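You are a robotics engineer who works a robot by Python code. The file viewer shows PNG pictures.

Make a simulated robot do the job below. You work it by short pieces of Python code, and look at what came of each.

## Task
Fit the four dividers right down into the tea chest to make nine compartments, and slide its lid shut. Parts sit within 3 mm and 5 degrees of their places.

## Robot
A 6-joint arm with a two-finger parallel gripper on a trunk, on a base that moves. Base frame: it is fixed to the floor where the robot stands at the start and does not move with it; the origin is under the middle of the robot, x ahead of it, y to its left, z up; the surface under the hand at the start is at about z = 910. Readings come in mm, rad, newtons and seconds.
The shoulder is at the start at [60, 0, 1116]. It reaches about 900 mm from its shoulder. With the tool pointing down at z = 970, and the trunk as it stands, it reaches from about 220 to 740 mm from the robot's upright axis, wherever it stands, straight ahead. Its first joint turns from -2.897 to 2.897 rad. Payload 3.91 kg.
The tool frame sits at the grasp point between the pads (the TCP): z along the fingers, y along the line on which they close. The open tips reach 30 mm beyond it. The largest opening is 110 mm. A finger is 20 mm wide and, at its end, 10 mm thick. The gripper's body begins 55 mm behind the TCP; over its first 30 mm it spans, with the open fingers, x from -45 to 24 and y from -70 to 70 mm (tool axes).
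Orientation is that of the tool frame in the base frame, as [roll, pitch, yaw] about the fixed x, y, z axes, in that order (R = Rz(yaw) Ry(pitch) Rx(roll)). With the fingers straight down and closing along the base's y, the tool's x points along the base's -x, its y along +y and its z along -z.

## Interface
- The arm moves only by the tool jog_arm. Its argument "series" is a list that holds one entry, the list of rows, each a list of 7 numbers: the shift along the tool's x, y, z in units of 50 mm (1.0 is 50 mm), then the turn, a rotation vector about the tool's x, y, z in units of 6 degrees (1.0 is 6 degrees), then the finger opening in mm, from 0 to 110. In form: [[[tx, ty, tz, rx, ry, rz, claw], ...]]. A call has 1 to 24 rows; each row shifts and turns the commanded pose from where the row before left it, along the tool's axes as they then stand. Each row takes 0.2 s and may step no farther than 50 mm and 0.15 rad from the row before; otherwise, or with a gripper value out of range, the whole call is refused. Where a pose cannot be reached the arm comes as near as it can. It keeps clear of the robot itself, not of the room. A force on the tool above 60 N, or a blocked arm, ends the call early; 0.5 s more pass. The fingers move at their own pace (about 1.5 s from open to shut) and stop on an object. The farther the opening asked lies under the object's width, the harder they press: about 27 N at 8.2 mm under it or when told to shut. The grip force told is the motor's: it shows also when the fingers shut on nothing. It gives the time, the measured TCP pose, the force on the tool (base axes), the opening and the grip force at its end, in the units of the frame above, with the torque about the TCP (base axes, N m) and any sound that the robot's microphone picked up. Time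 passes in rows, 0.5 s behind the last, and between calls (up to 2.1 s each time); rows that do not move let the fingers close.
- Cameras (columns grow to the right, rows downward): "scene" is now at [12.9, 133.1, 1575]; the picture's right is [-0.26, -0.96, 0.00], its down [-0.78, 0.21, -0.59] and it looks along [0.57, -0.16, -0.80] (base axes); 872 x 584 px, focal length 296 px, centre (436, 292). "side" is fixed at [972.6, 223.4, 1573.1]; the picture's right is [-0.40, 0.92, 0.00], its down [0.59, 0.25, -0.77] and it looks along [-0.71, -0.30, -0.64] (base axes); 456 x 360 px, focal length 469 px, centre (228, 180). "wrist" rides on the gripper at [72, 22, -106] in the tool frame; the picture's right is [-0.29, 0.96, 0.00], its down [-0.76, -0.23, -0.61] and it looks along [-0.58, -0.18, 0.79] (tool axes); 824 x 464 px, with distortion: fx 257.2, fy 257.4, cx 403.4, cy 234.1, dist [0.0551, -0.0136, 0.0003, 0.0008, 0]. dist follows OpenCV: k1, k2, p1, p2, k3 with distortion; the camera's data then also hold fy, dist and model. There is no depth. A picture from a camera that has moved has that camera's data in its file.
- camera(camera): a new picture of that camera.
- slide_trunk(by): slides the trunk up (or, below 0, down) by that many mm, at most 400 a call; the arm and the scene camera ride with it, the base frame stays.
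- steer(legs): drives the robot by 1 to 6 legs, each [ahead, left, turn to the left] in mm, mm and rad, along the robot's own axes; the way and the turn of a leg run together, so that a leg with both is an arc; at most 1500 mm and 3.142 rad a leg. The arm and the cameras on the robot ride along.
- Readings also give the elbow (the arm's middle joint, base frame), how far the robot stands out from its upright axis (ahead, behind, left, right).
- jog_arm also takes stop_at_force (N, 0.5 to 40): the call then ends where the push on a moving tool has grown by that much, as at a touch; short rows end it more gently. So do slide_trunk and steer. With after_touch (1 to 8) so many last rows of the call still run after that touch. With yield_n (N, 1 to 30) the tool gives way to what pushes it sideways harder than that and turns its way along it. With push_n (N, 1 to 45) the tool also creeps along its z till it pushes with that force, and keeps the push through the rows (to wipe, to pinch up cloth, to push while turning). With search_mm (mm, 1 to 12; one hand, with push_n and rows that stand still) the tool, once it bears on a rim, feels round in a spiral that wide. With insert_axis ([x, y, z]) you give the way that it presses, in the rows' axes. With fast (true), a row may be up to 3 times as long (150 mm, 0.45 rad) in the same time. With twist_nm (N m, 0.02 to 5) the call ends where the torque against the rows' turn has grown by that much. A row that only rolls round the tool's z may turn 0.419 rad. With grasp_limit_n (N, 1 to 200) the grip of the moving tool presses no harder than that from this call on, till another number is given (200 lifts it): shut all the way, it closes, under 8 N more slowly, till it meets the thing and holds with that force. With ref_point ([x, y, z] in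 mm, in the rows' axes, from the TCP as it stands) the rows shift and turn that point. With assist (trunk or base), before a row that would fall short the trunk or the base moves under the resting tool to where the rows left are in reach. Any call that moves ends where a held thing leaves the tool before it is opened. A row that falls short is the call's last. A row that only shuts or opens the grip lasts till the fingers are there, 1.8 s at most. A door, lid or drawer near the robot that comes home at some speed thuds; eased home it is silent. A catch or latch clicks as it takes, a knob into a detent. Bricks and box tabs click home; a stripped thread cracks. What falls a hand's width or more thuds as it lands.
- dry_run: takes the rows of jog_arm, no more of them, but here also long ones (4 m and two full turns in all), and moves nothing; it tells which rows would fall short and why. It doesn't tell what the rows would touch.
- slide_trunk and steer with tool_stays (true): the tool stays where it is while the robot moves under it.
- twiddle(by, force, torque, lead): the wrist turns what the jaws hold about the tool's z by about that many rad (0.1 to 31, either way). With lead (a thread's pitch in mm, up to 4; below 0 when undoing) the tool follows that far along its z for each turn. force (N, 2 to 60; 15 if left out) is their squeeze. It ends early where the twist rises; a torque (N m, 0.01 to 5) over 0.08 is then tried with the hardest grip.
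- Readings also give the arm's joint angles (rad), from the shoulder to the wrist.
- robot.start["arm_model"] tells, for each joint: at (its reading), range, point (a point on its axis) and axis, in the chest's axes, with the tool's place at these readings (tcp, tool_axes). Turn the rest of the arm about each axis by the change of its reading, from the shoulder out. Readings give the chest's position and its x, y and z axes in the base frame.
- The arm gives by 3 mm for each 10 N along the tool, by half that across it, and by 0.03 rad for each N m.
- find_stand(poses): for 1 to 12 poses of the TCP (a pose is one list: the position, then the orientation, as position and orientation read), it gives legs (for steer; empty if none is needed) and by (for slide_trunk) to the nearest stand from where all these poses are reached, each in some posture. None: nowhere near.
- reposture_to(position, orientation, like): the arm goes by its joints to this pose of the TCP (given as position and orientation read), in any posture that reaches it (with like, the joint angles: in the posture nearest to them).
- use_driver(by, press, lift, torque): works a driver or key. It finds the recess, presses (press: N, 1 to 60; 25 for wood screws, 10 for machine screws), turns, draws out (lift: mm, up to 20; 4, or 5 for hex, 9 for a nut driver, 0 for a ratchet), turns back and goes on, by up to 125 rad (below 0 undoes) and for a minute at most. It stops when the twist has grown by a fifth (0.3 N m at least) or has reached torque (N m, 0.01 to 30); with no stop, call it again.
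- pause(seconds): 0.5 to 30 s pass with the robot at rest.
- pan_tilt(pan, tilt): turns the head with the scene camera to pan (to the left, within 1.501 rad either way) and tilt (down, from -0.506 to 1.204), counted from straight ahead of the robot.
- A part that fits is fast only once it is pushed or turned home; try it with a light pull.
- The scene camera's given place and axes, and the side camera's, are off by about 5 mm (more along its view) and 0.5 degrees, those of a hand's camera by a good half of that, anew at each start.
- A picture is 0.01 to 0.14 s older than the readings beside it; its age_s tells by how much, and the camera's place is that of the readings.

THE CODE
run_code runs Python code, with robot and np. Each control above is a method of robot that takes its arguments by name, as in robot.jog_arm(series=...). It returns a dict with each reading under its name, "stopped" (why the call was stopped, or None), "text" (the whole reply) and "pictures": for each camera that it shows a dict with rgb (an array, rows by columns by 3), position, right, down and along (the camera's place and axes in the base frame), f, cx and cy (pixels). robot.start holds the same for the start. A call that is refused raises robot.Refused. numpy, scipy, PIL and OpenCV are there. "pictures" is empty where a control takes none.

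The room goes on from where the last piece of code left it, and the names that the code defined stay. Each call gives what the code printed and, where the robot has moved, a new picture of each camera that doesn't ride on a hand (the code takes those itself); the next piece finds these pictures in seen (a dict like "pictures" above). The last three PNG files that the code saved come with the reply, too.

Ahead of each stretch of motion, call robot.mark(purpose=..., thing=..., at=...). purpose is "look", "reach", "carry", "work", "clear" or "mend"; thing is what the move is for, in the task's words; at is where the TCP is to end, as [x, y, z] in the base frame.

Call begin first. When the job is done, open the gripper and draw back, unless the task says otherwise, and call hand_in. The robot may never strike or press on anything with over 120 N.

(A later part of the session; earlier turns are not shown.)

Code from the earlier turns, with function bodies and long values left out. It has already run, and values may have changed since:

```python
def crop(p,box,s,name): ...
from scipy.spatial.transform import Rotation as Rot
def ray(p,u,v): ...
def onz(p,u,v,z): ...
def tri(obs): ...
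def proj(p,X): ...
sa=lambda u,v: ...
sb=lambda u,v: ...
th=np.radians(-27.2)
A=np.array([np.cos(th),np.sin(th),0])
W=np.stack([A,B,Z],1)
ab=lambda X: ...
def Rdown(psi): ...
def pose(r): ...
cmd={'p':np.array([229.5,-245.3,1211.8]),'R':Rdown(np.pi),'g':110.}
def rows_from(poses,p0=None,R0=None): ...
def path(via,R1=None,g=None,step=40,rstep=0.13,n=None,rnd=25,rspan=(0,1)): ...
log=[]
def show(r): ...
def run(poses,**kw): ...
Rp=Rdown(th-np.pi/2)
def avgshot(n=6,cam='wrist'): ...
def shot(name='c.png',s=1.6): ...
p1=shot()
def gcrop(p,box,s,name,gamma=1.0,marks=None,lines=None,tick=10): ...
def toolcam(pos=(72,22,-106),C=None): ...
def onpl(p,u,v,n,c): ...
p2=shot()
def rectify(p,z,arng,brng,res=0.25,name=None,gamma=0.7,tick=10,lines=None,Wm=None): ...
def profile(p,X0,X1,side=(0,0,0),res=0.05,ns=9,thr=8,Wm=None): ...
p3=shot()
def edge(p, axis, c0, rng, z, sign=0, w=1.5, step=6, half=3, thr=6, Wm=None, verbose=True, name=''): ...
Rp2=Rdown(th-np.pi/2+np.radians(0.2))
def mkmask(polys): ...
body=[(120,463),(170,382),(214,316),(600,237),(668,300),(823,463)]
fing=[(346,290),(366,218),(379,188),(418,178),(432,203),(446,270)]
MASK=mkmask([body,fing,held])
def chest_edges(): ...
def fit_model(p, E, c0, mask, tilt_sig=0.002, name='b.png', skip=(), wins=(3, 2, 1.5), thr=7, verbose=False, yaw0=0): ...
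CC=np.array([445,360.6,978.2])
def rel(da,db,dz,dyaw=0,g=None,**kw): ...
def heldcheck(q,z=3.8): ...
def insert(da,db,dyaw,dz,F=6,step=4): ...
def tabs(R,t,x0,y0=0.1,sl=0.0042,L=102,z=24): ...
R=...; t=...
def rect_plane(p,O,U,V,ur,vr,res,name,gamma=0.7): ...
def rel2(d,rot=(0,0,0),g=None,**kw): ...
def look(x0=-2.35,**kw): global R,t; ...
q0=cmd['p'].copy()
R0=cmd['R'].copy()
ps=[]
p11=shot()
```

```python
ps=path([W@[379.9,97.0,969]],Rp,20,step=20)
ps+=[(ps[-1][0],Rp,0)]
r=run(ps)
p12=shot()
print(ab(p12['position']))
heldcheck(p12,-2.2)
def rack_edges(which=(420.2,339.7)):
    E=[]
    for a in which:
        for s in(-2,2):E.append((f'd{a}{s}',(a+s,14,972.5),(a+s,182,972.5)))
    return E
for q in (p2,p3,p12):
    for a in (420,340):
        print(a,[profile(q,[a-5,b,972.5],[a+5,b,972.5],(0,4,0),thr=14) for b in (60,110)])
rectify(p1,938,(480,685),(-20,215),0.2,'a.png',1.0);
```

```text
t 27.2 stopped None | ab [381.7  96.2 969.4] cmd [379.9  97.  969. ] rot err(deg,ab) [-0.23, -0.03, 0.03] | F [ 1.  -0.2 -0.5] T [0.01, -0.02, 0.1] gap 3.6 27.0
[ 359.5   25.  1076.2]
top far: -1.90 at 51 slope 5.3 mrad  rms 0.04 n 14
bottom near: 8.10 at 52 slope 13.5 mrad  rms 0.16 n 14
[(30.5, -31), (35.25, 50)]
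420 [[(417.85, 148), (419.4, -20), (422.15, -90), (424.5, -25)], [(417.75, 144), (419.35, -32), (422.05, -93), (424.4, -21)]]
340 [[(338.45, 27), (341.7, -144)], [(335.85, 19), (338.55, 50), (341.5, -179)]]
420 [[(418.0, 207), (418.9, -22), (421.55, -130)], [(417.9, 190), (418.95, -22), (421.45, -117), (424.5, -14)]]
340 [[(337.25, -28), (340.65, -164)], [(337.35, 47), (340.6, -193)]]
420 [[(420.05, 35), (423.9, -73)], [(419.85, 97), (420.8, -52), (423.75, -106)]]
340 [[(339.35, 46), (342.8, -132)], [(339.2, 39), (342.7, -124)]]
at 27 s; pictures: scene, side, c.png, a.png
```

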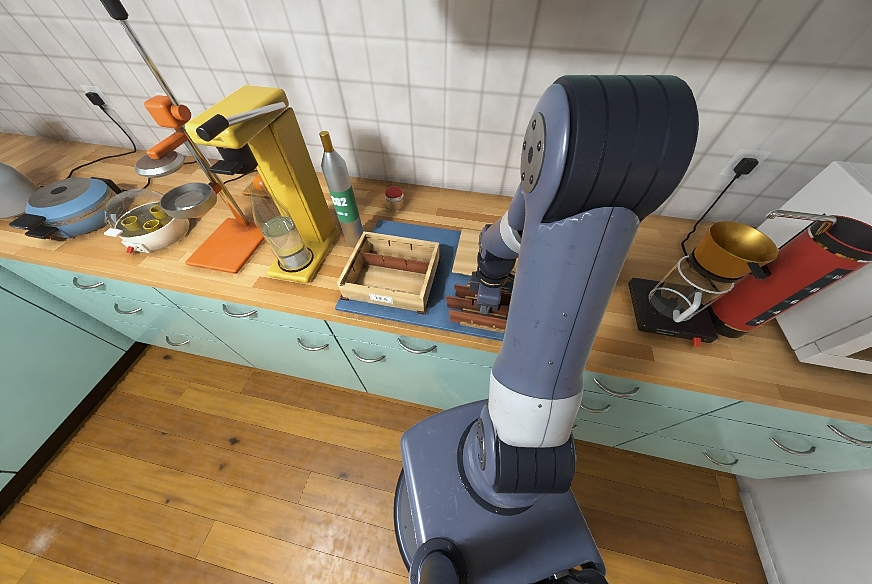

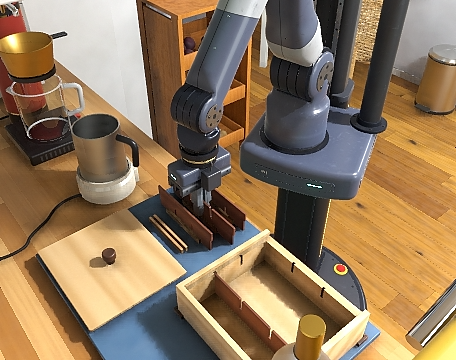

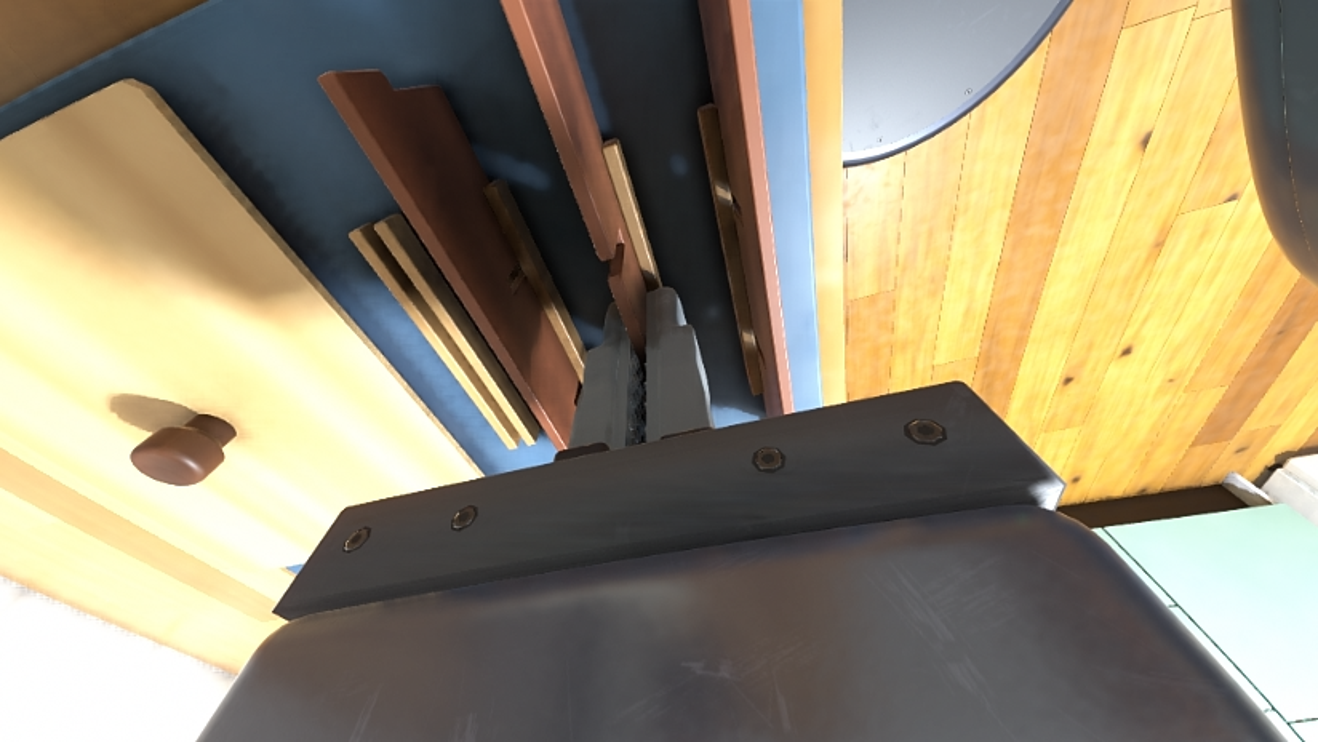

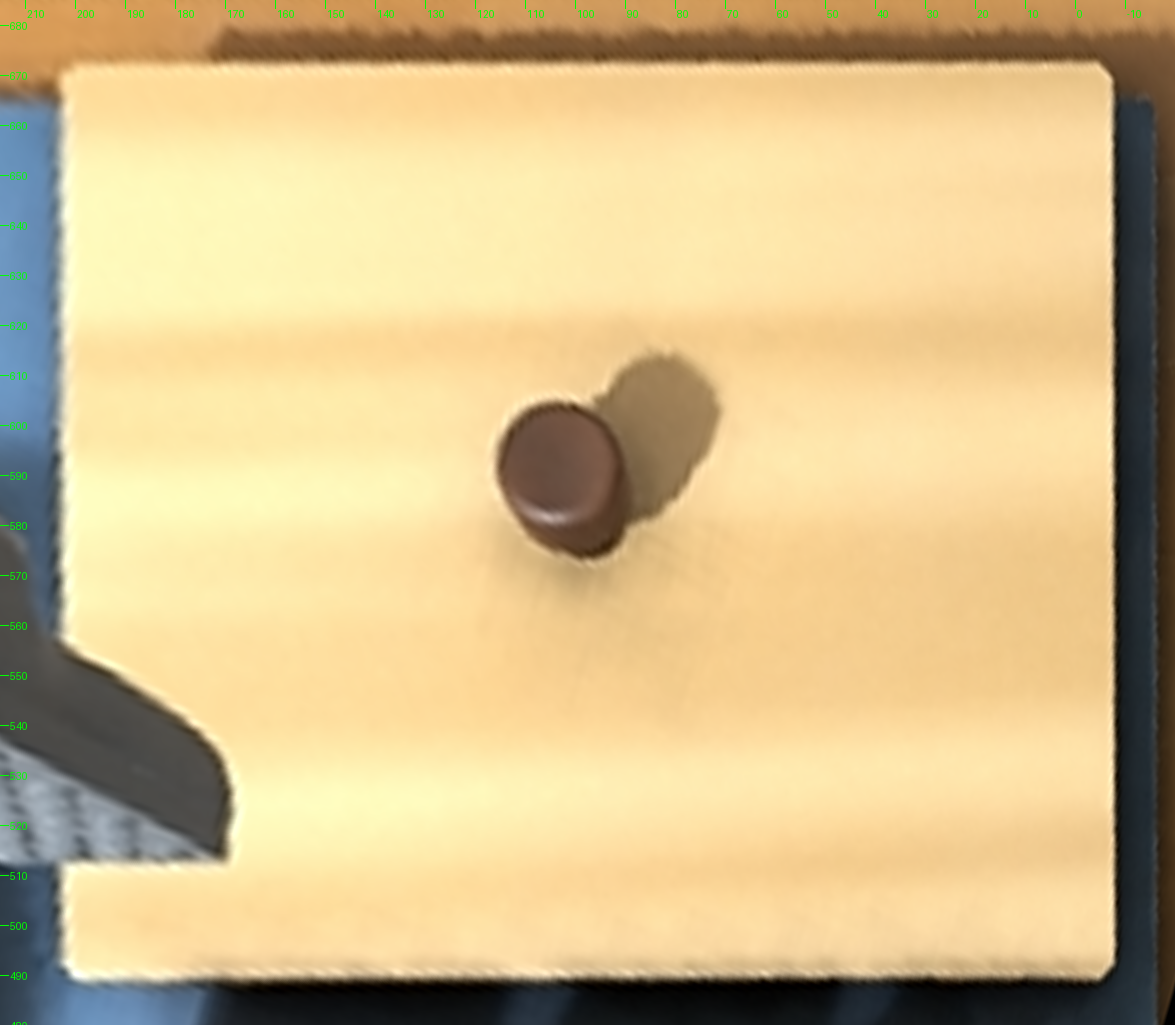

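```python
robot.mark(purpose='carry',thing='second long divider',at=(W@[416.7,360.1,975]).tolist())
Rp3=Rdown(th+np.radians(-89.67))
r=run(path([W@[380.1,97,1072],W@[416.7,360.1,1072],W@[416.7,360.1,1033]],Rp3,0,step=32,rnd=25,rspan=(0.15,0.8)))
def look(x0,ztop,L=102,mask=None,E=None):
    global R,t
    q=shot();R,t=fit_model(q,E or chest_edges(),CC,MASK if mask is None else mask,tilt_sig=0.004,wins=(6,4,2,1.5))
    tabs(R,t,x0,z=ztop+20,L=L);heldcheck(q,ztop);print(log[-1][0]['joint angles']);return q
MASK=mkmask([body,fing,[(310,0),(351,0),(408,185),(390,215)]])
p13=look(-0.85,-2.2)
```

```text
t 31.1 stopped None | ab [ 417.4  361.1 1033.6] cmd [ 416.7  360.1 1033. ] rot err(deg,ab) [-0.0, 0.15, -0.13] | F [ 0.1 -0.7 -0.4] T [0.01, 0.02, 0.01] gap 3.3 27.0
tool in model [-28.54, 0.78, 55.21] yaw -89.66 tool z [-5.2 -2. ] rms 0.16 248 corr [-0.03, 1.68, 0.14] [-1.   2.4 -0.1]
   tabs [[-28.92, 103.59, 37.21], [-28.74, 1.59, 37.41], [-28.56, -100.41, 37.61]]
top far: -1.69 at 56 slope 2.1 mrad  rms 0.03 n 12
bottom near: 8.43 at 52 slope 5.8 mrad  rms 0.02 n 14
[(28.35, -24), (32.9, 58), (35.35, -161), (36.4, 18)]
[-0.267, 0.682, 0.0, 1.358, 0.002, 1.103, -0.836]
at 31 s; pictures: scene, side, c.png, b.png
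```

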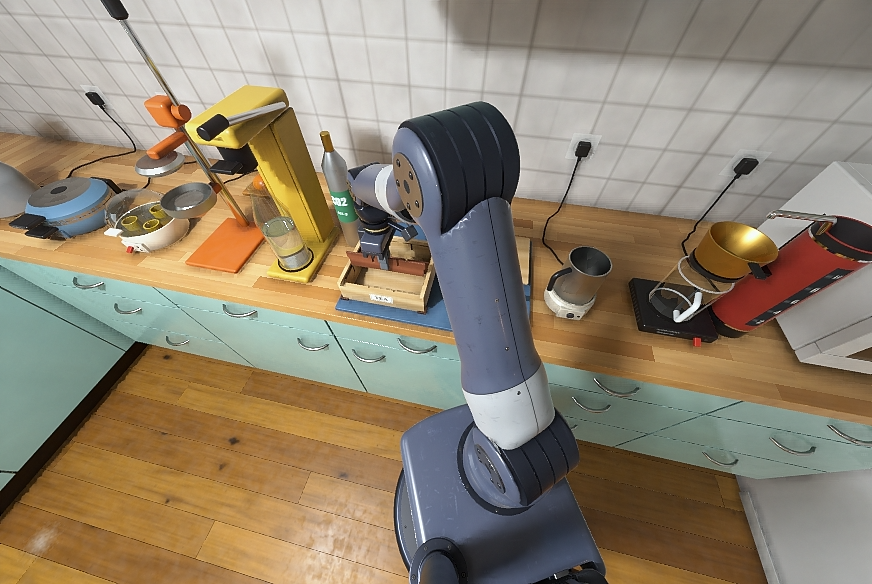

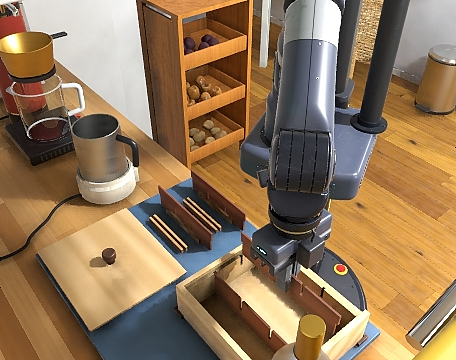

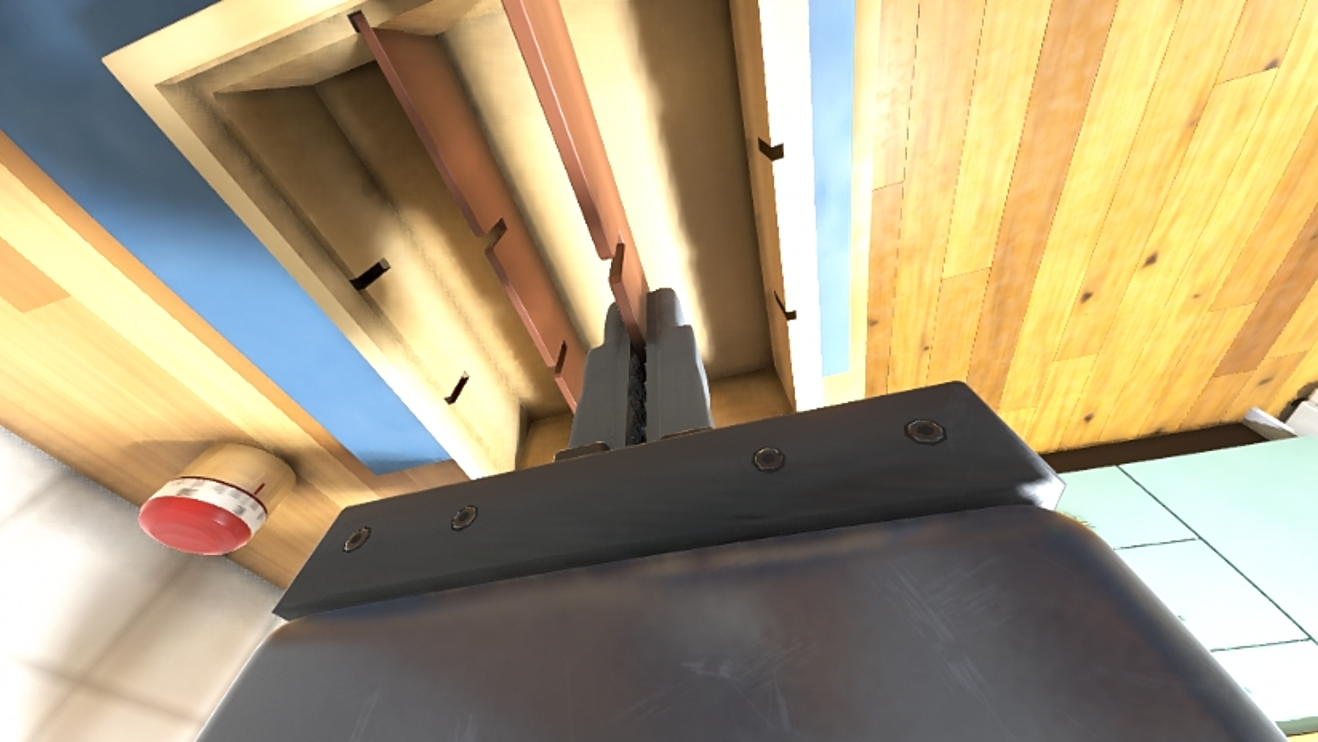

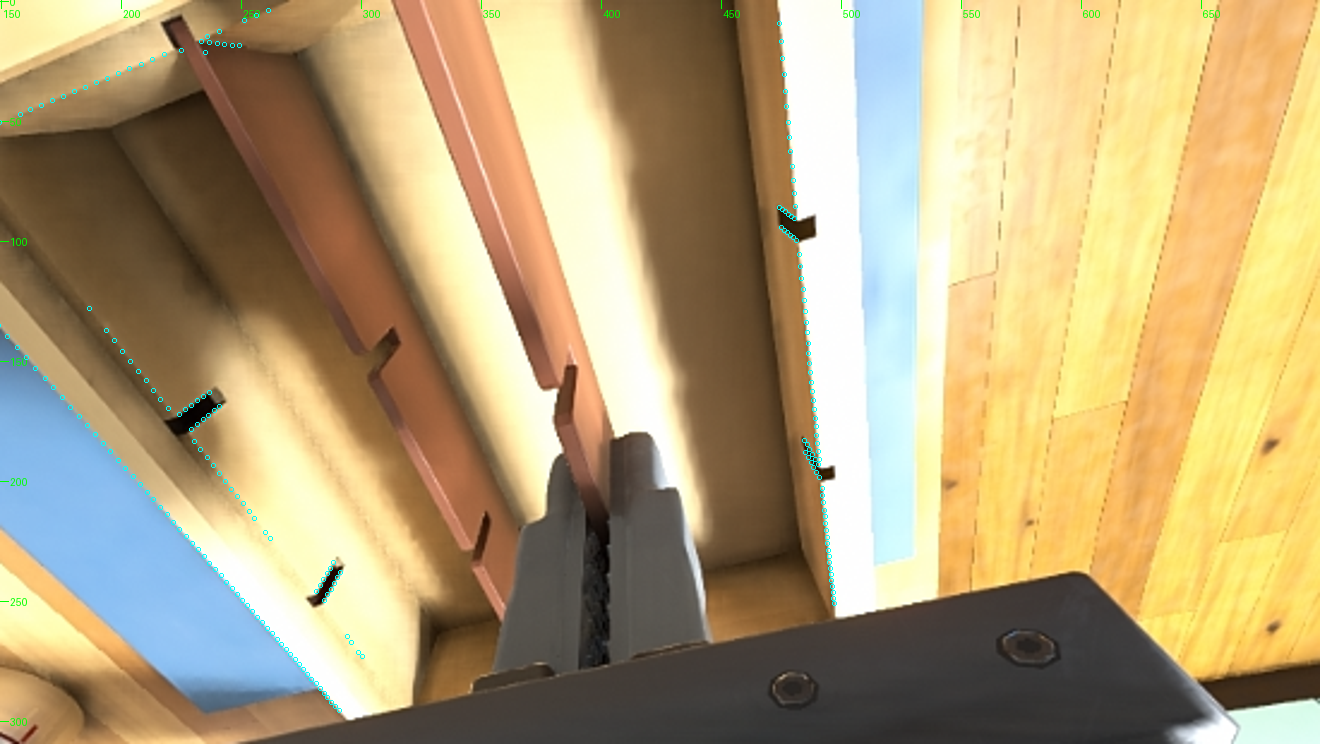

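```python
def lower(da,db,dyaw,dz,F=4):
    R1=Rot.from_rotvec([0,0,np.radians(dyaw)]).as_matrix()@cmd['R'];q=cmd['p']+W@[da,db,0]
    zs=[-1,-3,-6]+list(np.linspace(-6,dz+1.5,int(np.ceil((-dz-7.5)/5))+1)[1:])+[dz]
    return run([(q+[0,0,z],R1,0) for z in zs],stop_at_force=F)
r=lower(0.55,-1.5,0,-34.5)
p14=look(-0.85,-2.2)
```

```text
t 33.6 stopped None | ab [ 417.5  359.4 1000.1] cmd [417.3 358.6 998.5] rot err(deg,ab) [-0.17, 0.09, 0.1] | F [0.3 1.2 1.6] T [-0.1, -0.05, 0.05] gap 3.3 26.6
tool in model [-27.57, -0.94, 21.31] yaw -89.61 tool z [-4.3 -4.1] rms 0.16 216 corr [0.58, 1.81, -0.81] [-1.2  0.7 -2. ]
   tabs [[-28.01, 101.84, 3.09], [-27.75, -0.16, 3.5], [-27.49, -102.16, 3.92]]
top far: -1.78 at 51 slope 8.2 mrad  rms 0.19 n 14
bottom near: 8.40 at 52 slope 4.0 mrad  rms 0.02 n 14
[(27.85, -11), (29.95, -10), (32.6, 54), (35.0, -154), (36.0, 14)]
[-0.264, 0.735, 0.0, 1.386, -0.002, 1.025, -0.84]
at 34 s; pictures: scene, side, c.png, b.png
```

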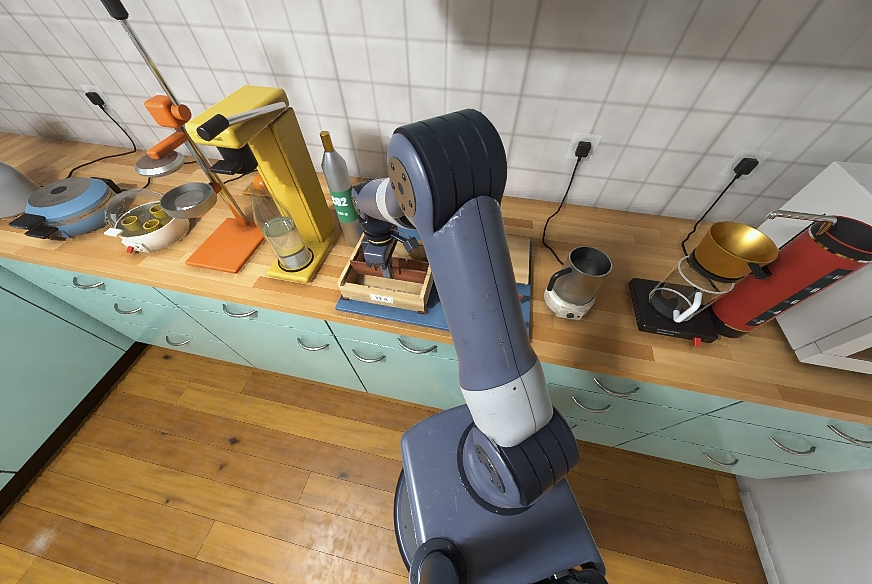

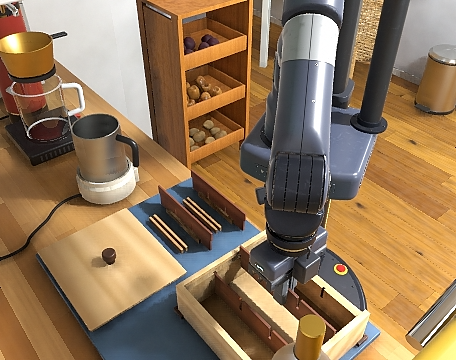

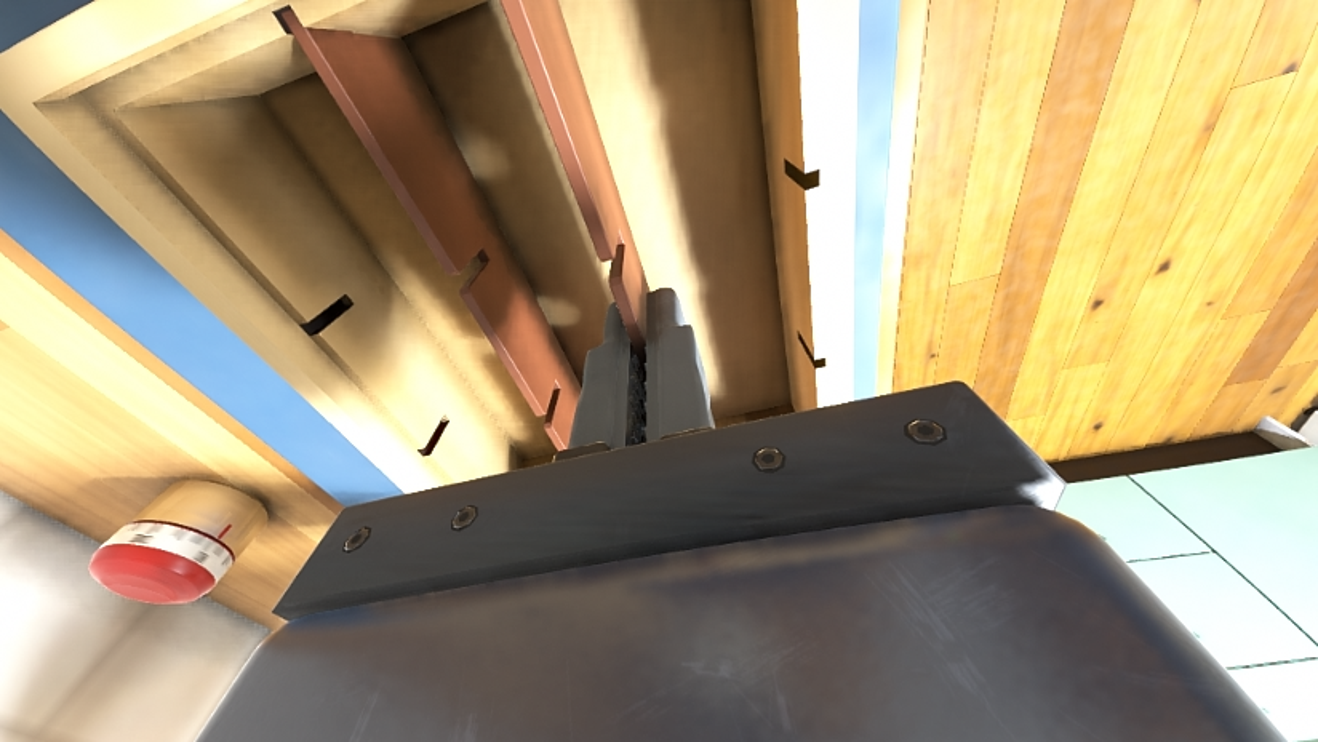

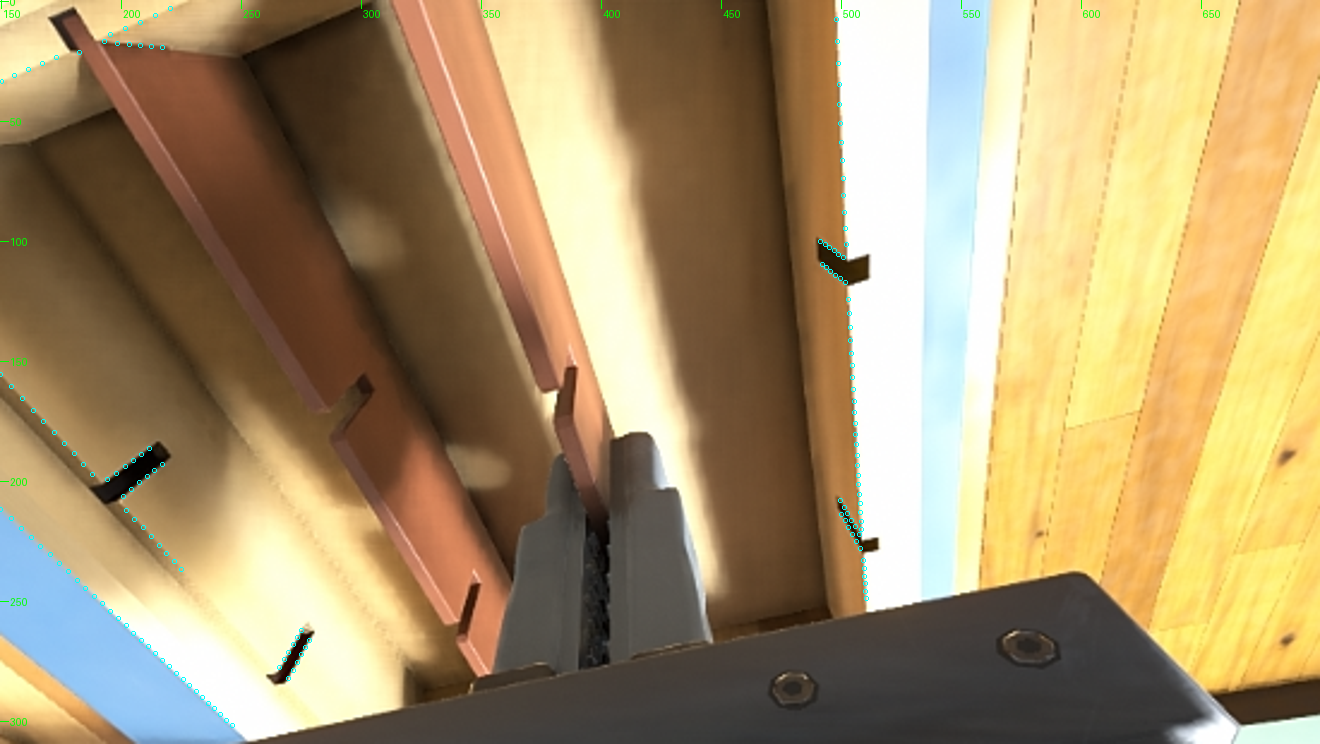

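```python
r=run(rel2((-0.2,0.55,-1.8),(0.25,0,0),n=3),stop_at_force=4)
p15=look(-0.85,-2.2)
```

```text
t 34.7 stopped None | ab [416.4 359.1 997.1] cmd [417.1 359.2 996.7] rot err(deg,ab) [-0.08, 0.03, -0.01] | F [-0.7  0.9 -0.1] T [0.01, 0.0, 0.02] gap 3.3 26.8
tool in model [-27.41, -0.98, 18.45] yaw -89.68 tool z [-4.4  0.3] rms 0.18 210 corr [0.31, 1.23, -1.26] [-4.1  4.3 -0.5]
   tabs [[-27.74, 101.88, 0.69], [-27.59, -0.12, 0.65], [-27.45, -102.12, 0.62]]
top far: -1.73 at 51 slope 1.0 mrad  rms 0.06 n 14
bottom near: 8.38 at 52 slope 3.3 mrad  rms 0.02 n 14
[(27.8, -10), (29.95, -12), (32.75, 51), (34.95, -130), (35.95, 11)]
[-0.262, 0.737, 0.0, 1.395, 0.003, 1.007, -0.841]
at 35 s; pictures: scene, side, c.png, b.png
```

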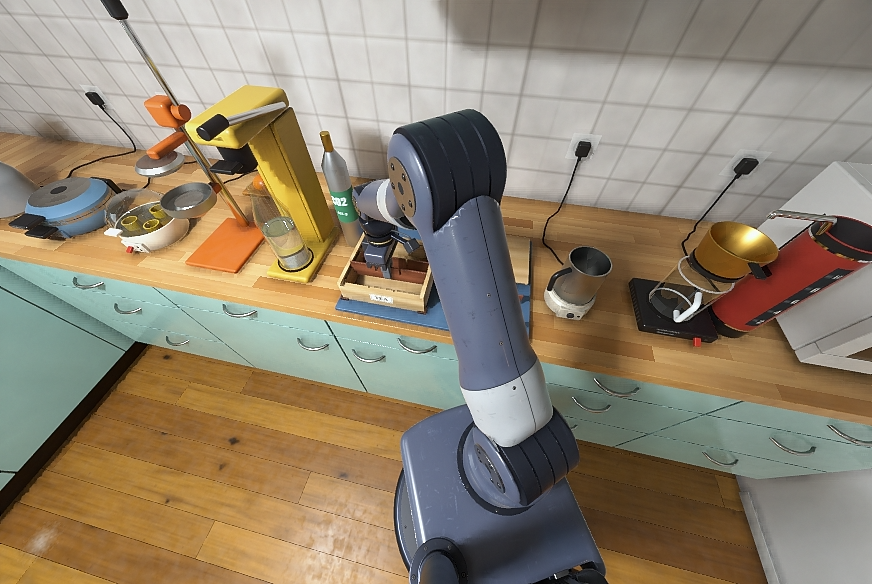

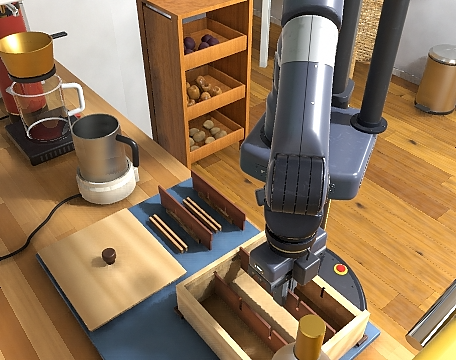

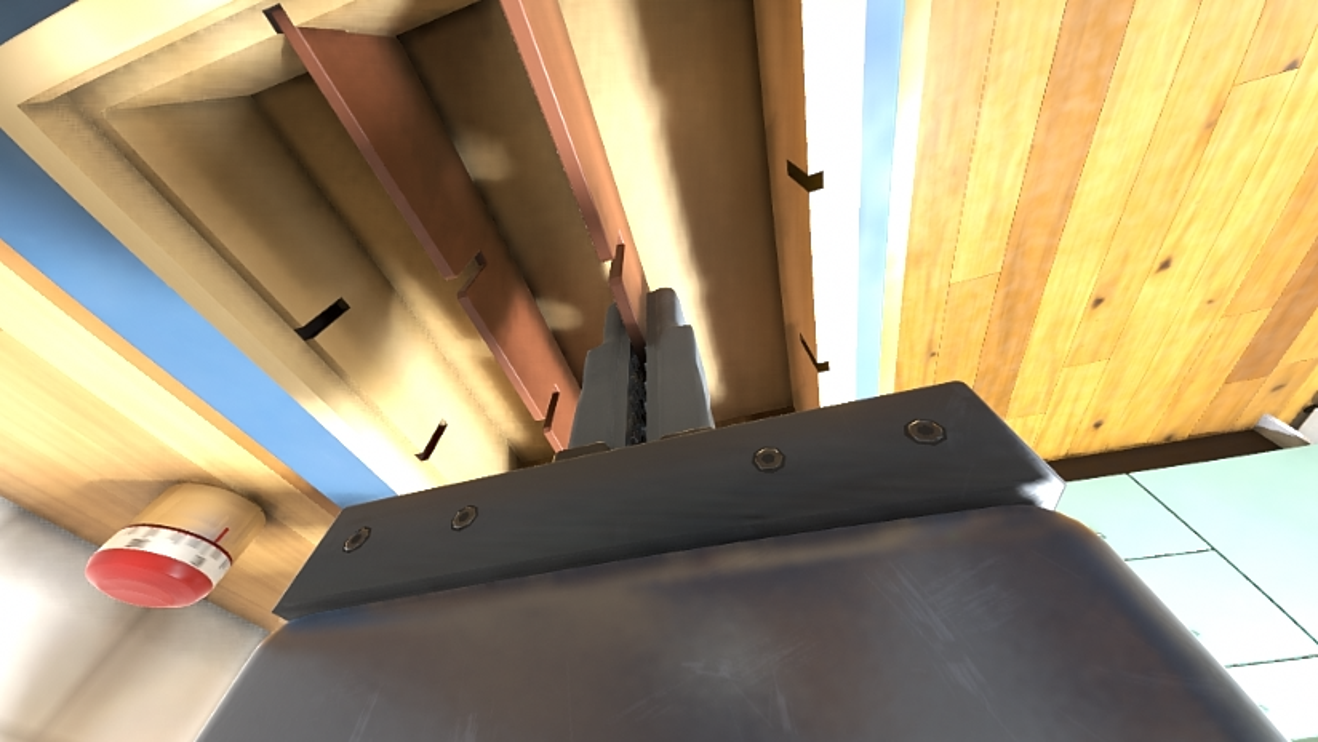

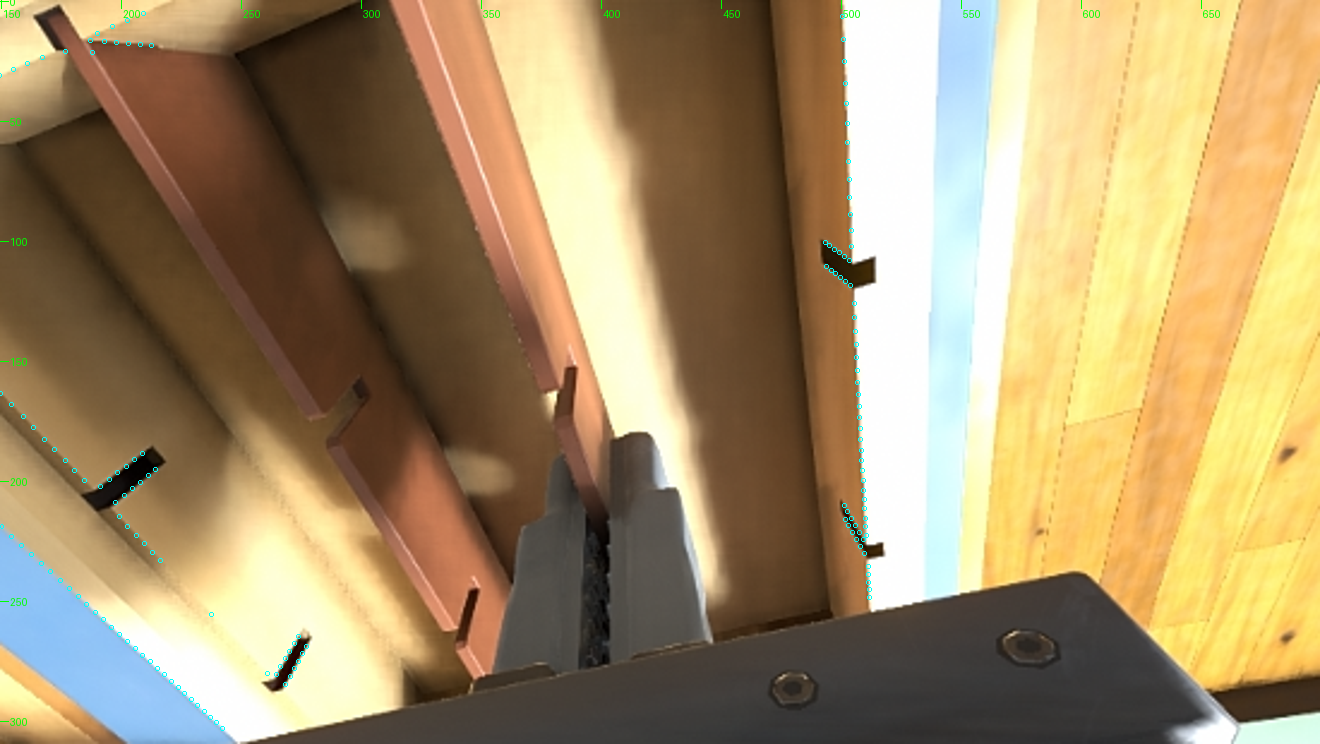

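```python
def seat(da,db,dz,rot=(0,0,0),dyaw=0,F=5,d2=(0,0)):
    q0=cmd['p']+W@[da,db,0];R0=Rot.from_rotvec([0,0,np.radians(dyaw)]).as_matrix()@cmd['R'];ps=[]
    zs=[-0.2,-1,-2.5,-4.5]+list(np.linspace(-4.5,dz+1.5,int(np.ceil((-dz-6)/3.2))+1)[1:])+[dz,dz-1.5,dz-3,dz-4.5]
    for z in zs:
        s=np.clip((-z-2)/10,0,1)
        ps.append((q0+W@[d2[0]*s,d2[1]*s,z],Rot.from_rotvec(W@np.radians(rot)*s).as_matrix()@R0,0))
    r=run(ps,stop_at_force=F)
    if r['stopped']:
        import re
        k=int(re.search(r'row (\d+)',r['stopped']).group(1))-1
        cmd['p']=ps[k][0].copy();cmd['p'][2]=r['position'][2];cmd['R']=ps[k][1];print('row z',ps[k][0][2])
    return r
r=seat(-0.45,0.1,-21.6,rot=(0.5,0,0))
p16=look(-0.85,-2.2)
```

```text
t 38.0 stopped stopped in row 13: the force on the tool changed by as much as was asked; the commanded pose now lies on the row's line, as far along as the tool got | ab [417.4 359.6 973.2] cmd [416.6 359.2 970.6] rot err(deg,ab) [-0.18, 0.04, -0.13] | F [0.2 0.9 0.1] T [-0.06, 0.0, -0.06] gap 3.3 26.7
row z 970.6
tool in model [-28.31, -1.32, -3.71] yaw -89.71 tool z [-2.1 11.5] rms 0.17 169 corr [-0.37, -0.29, -2.01] [-2.4  1.2  0.4]
   tabs [[-28.55, 101.73, -20.33], [-28.46, -0.26, -21.5], [-28.36, -102.26, -22.68]]
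top far: -1.80 at 51 slope 4.8 mrad  rms 0.04 n 13
bottom near: 8.46 at 54 slope 3.0 mrad  rms 0.02 n 13
[(27.8, -12), (30.1, -21), (34.85, 40)]
[-0.26, 0.77, 0.0, 1.414, 0.01, 0.949, -0.846]
at 38 s; pictures: scene, side, c.png, b.png
```

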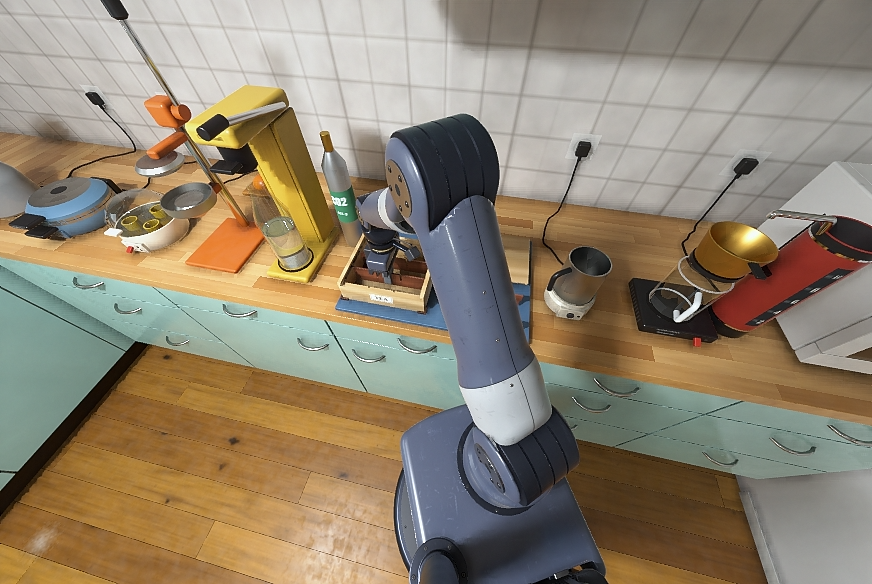

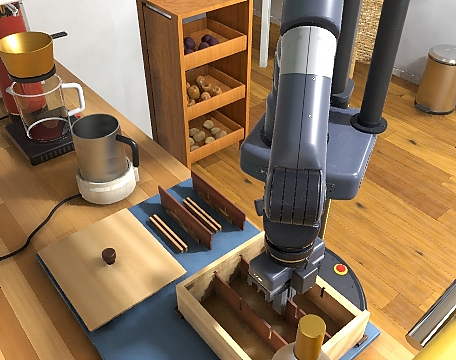

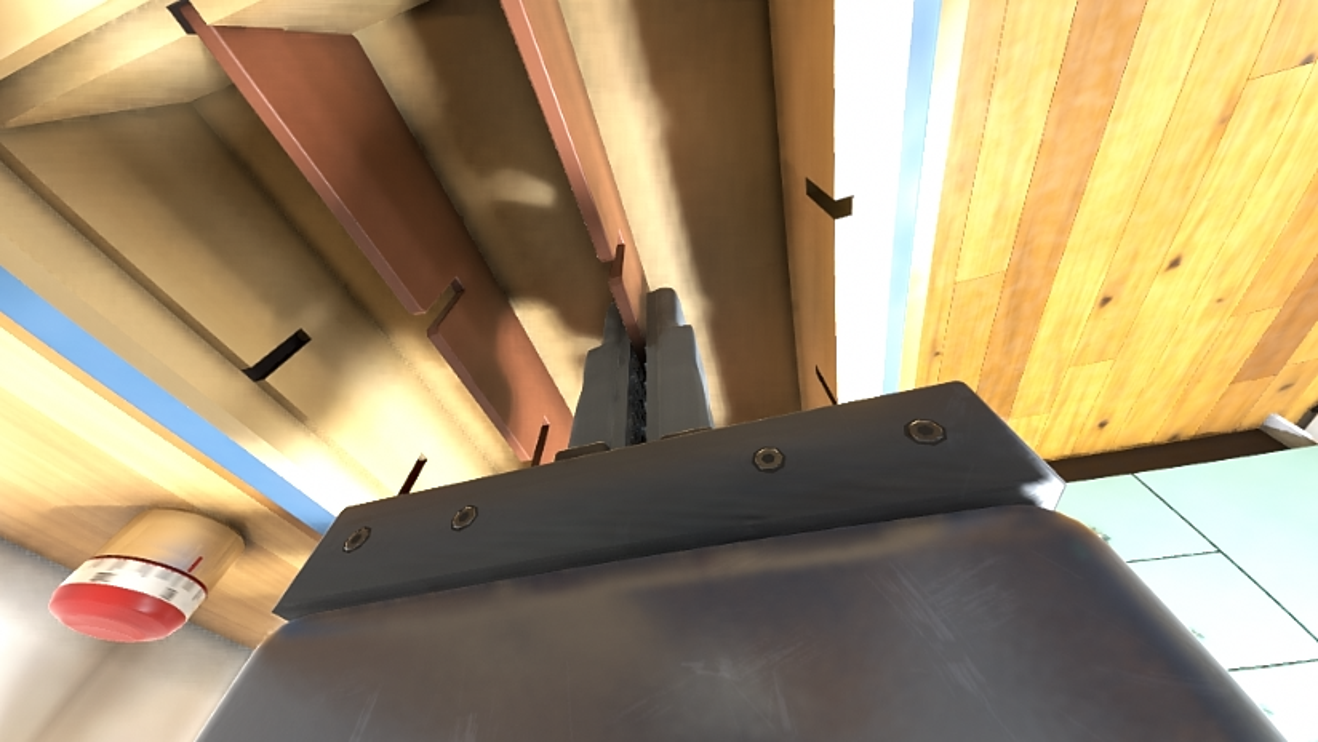

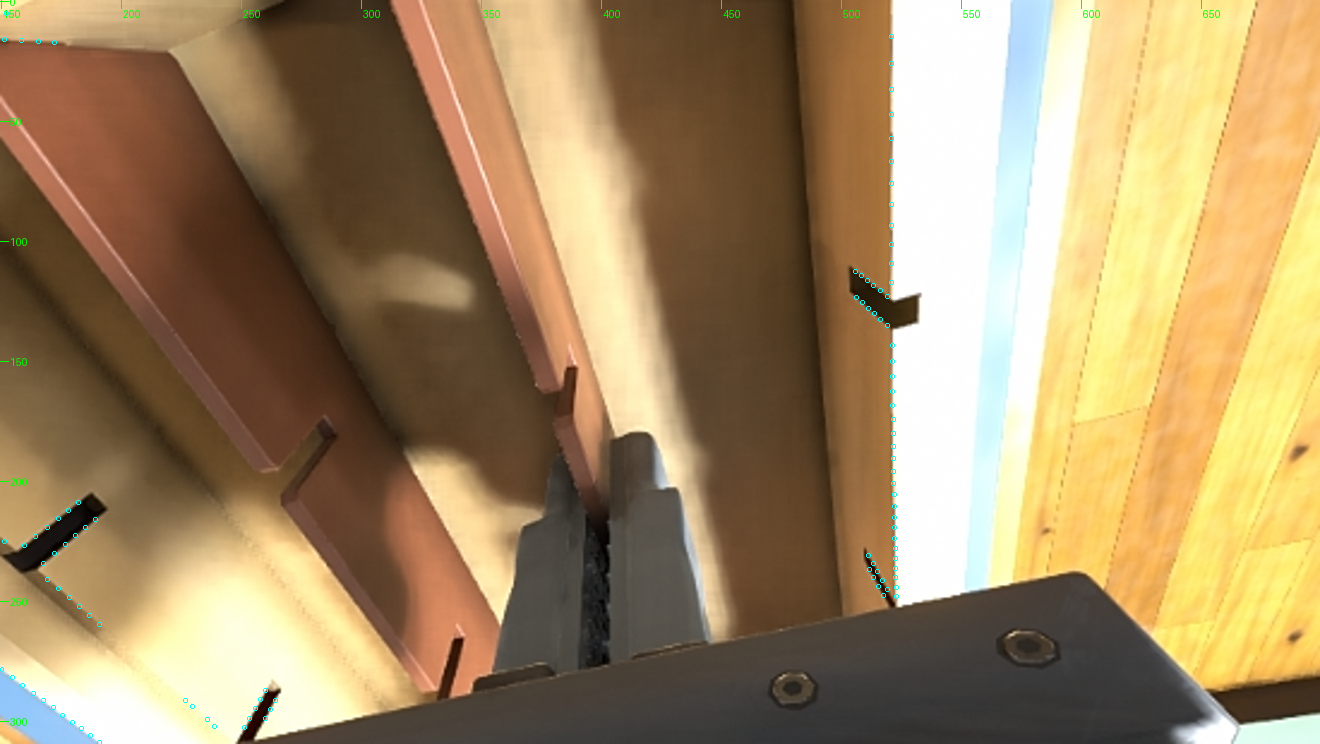

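```python
cmd['p'][2]=974.0
robot.mark(purpose='clear',thing='second long divider',at=(cmd['p']+[0,0,70]).tolist())
r=run([(cmd['p'],cmd['R'],20)])
robot.mark(purpose='reach',thing='first short divider',at=(W@[420,94.5,969]).tolist())
r=run(path([cmd['p']+[0,0,78],W@[420,94.5,1050],W@[420,94.5,969]],Rp2,20,step=34,rnd=28,rspan=(0.15,0.8)))
p17=shot()
print(ab(p17['position']))
heldcheck(p17,-2.2)
gcrop(p17,(280,0,500,200),5,'a.png',0.7)
```

```text
t 38.5 stopped None | ab [417.  361.  974.3] cmd [416.6 359.2 974. ] rot err(deg,ab) [-0.18, 0.04, -0.13] | F [ 0.2 -0.6  0.8] T [-0.0, -0.01, -0.02] gap 20.5 0.1
t 42.2 stopped None | ab [420.3  94.8 969.2] cmd [420.   94.5 969. ] rot err(deg,ab) [0.06, -0.09, 0.23] | F [ 0.1  0.4 -0.1] T [-0.01, 0.0, -0.04] gap 20.5 0.0
[ 397.8   21.8 1076.1]
top far: -2.46 at 51 slope 8.1 mrad  rms 0.07 n 14
bottom near: 7.84 at 52 slope 13.6 mrad  rms 0.17 n 13
[(27.2, 8)]
at 42 s; pictures: scene, side, c.png, a.png
```

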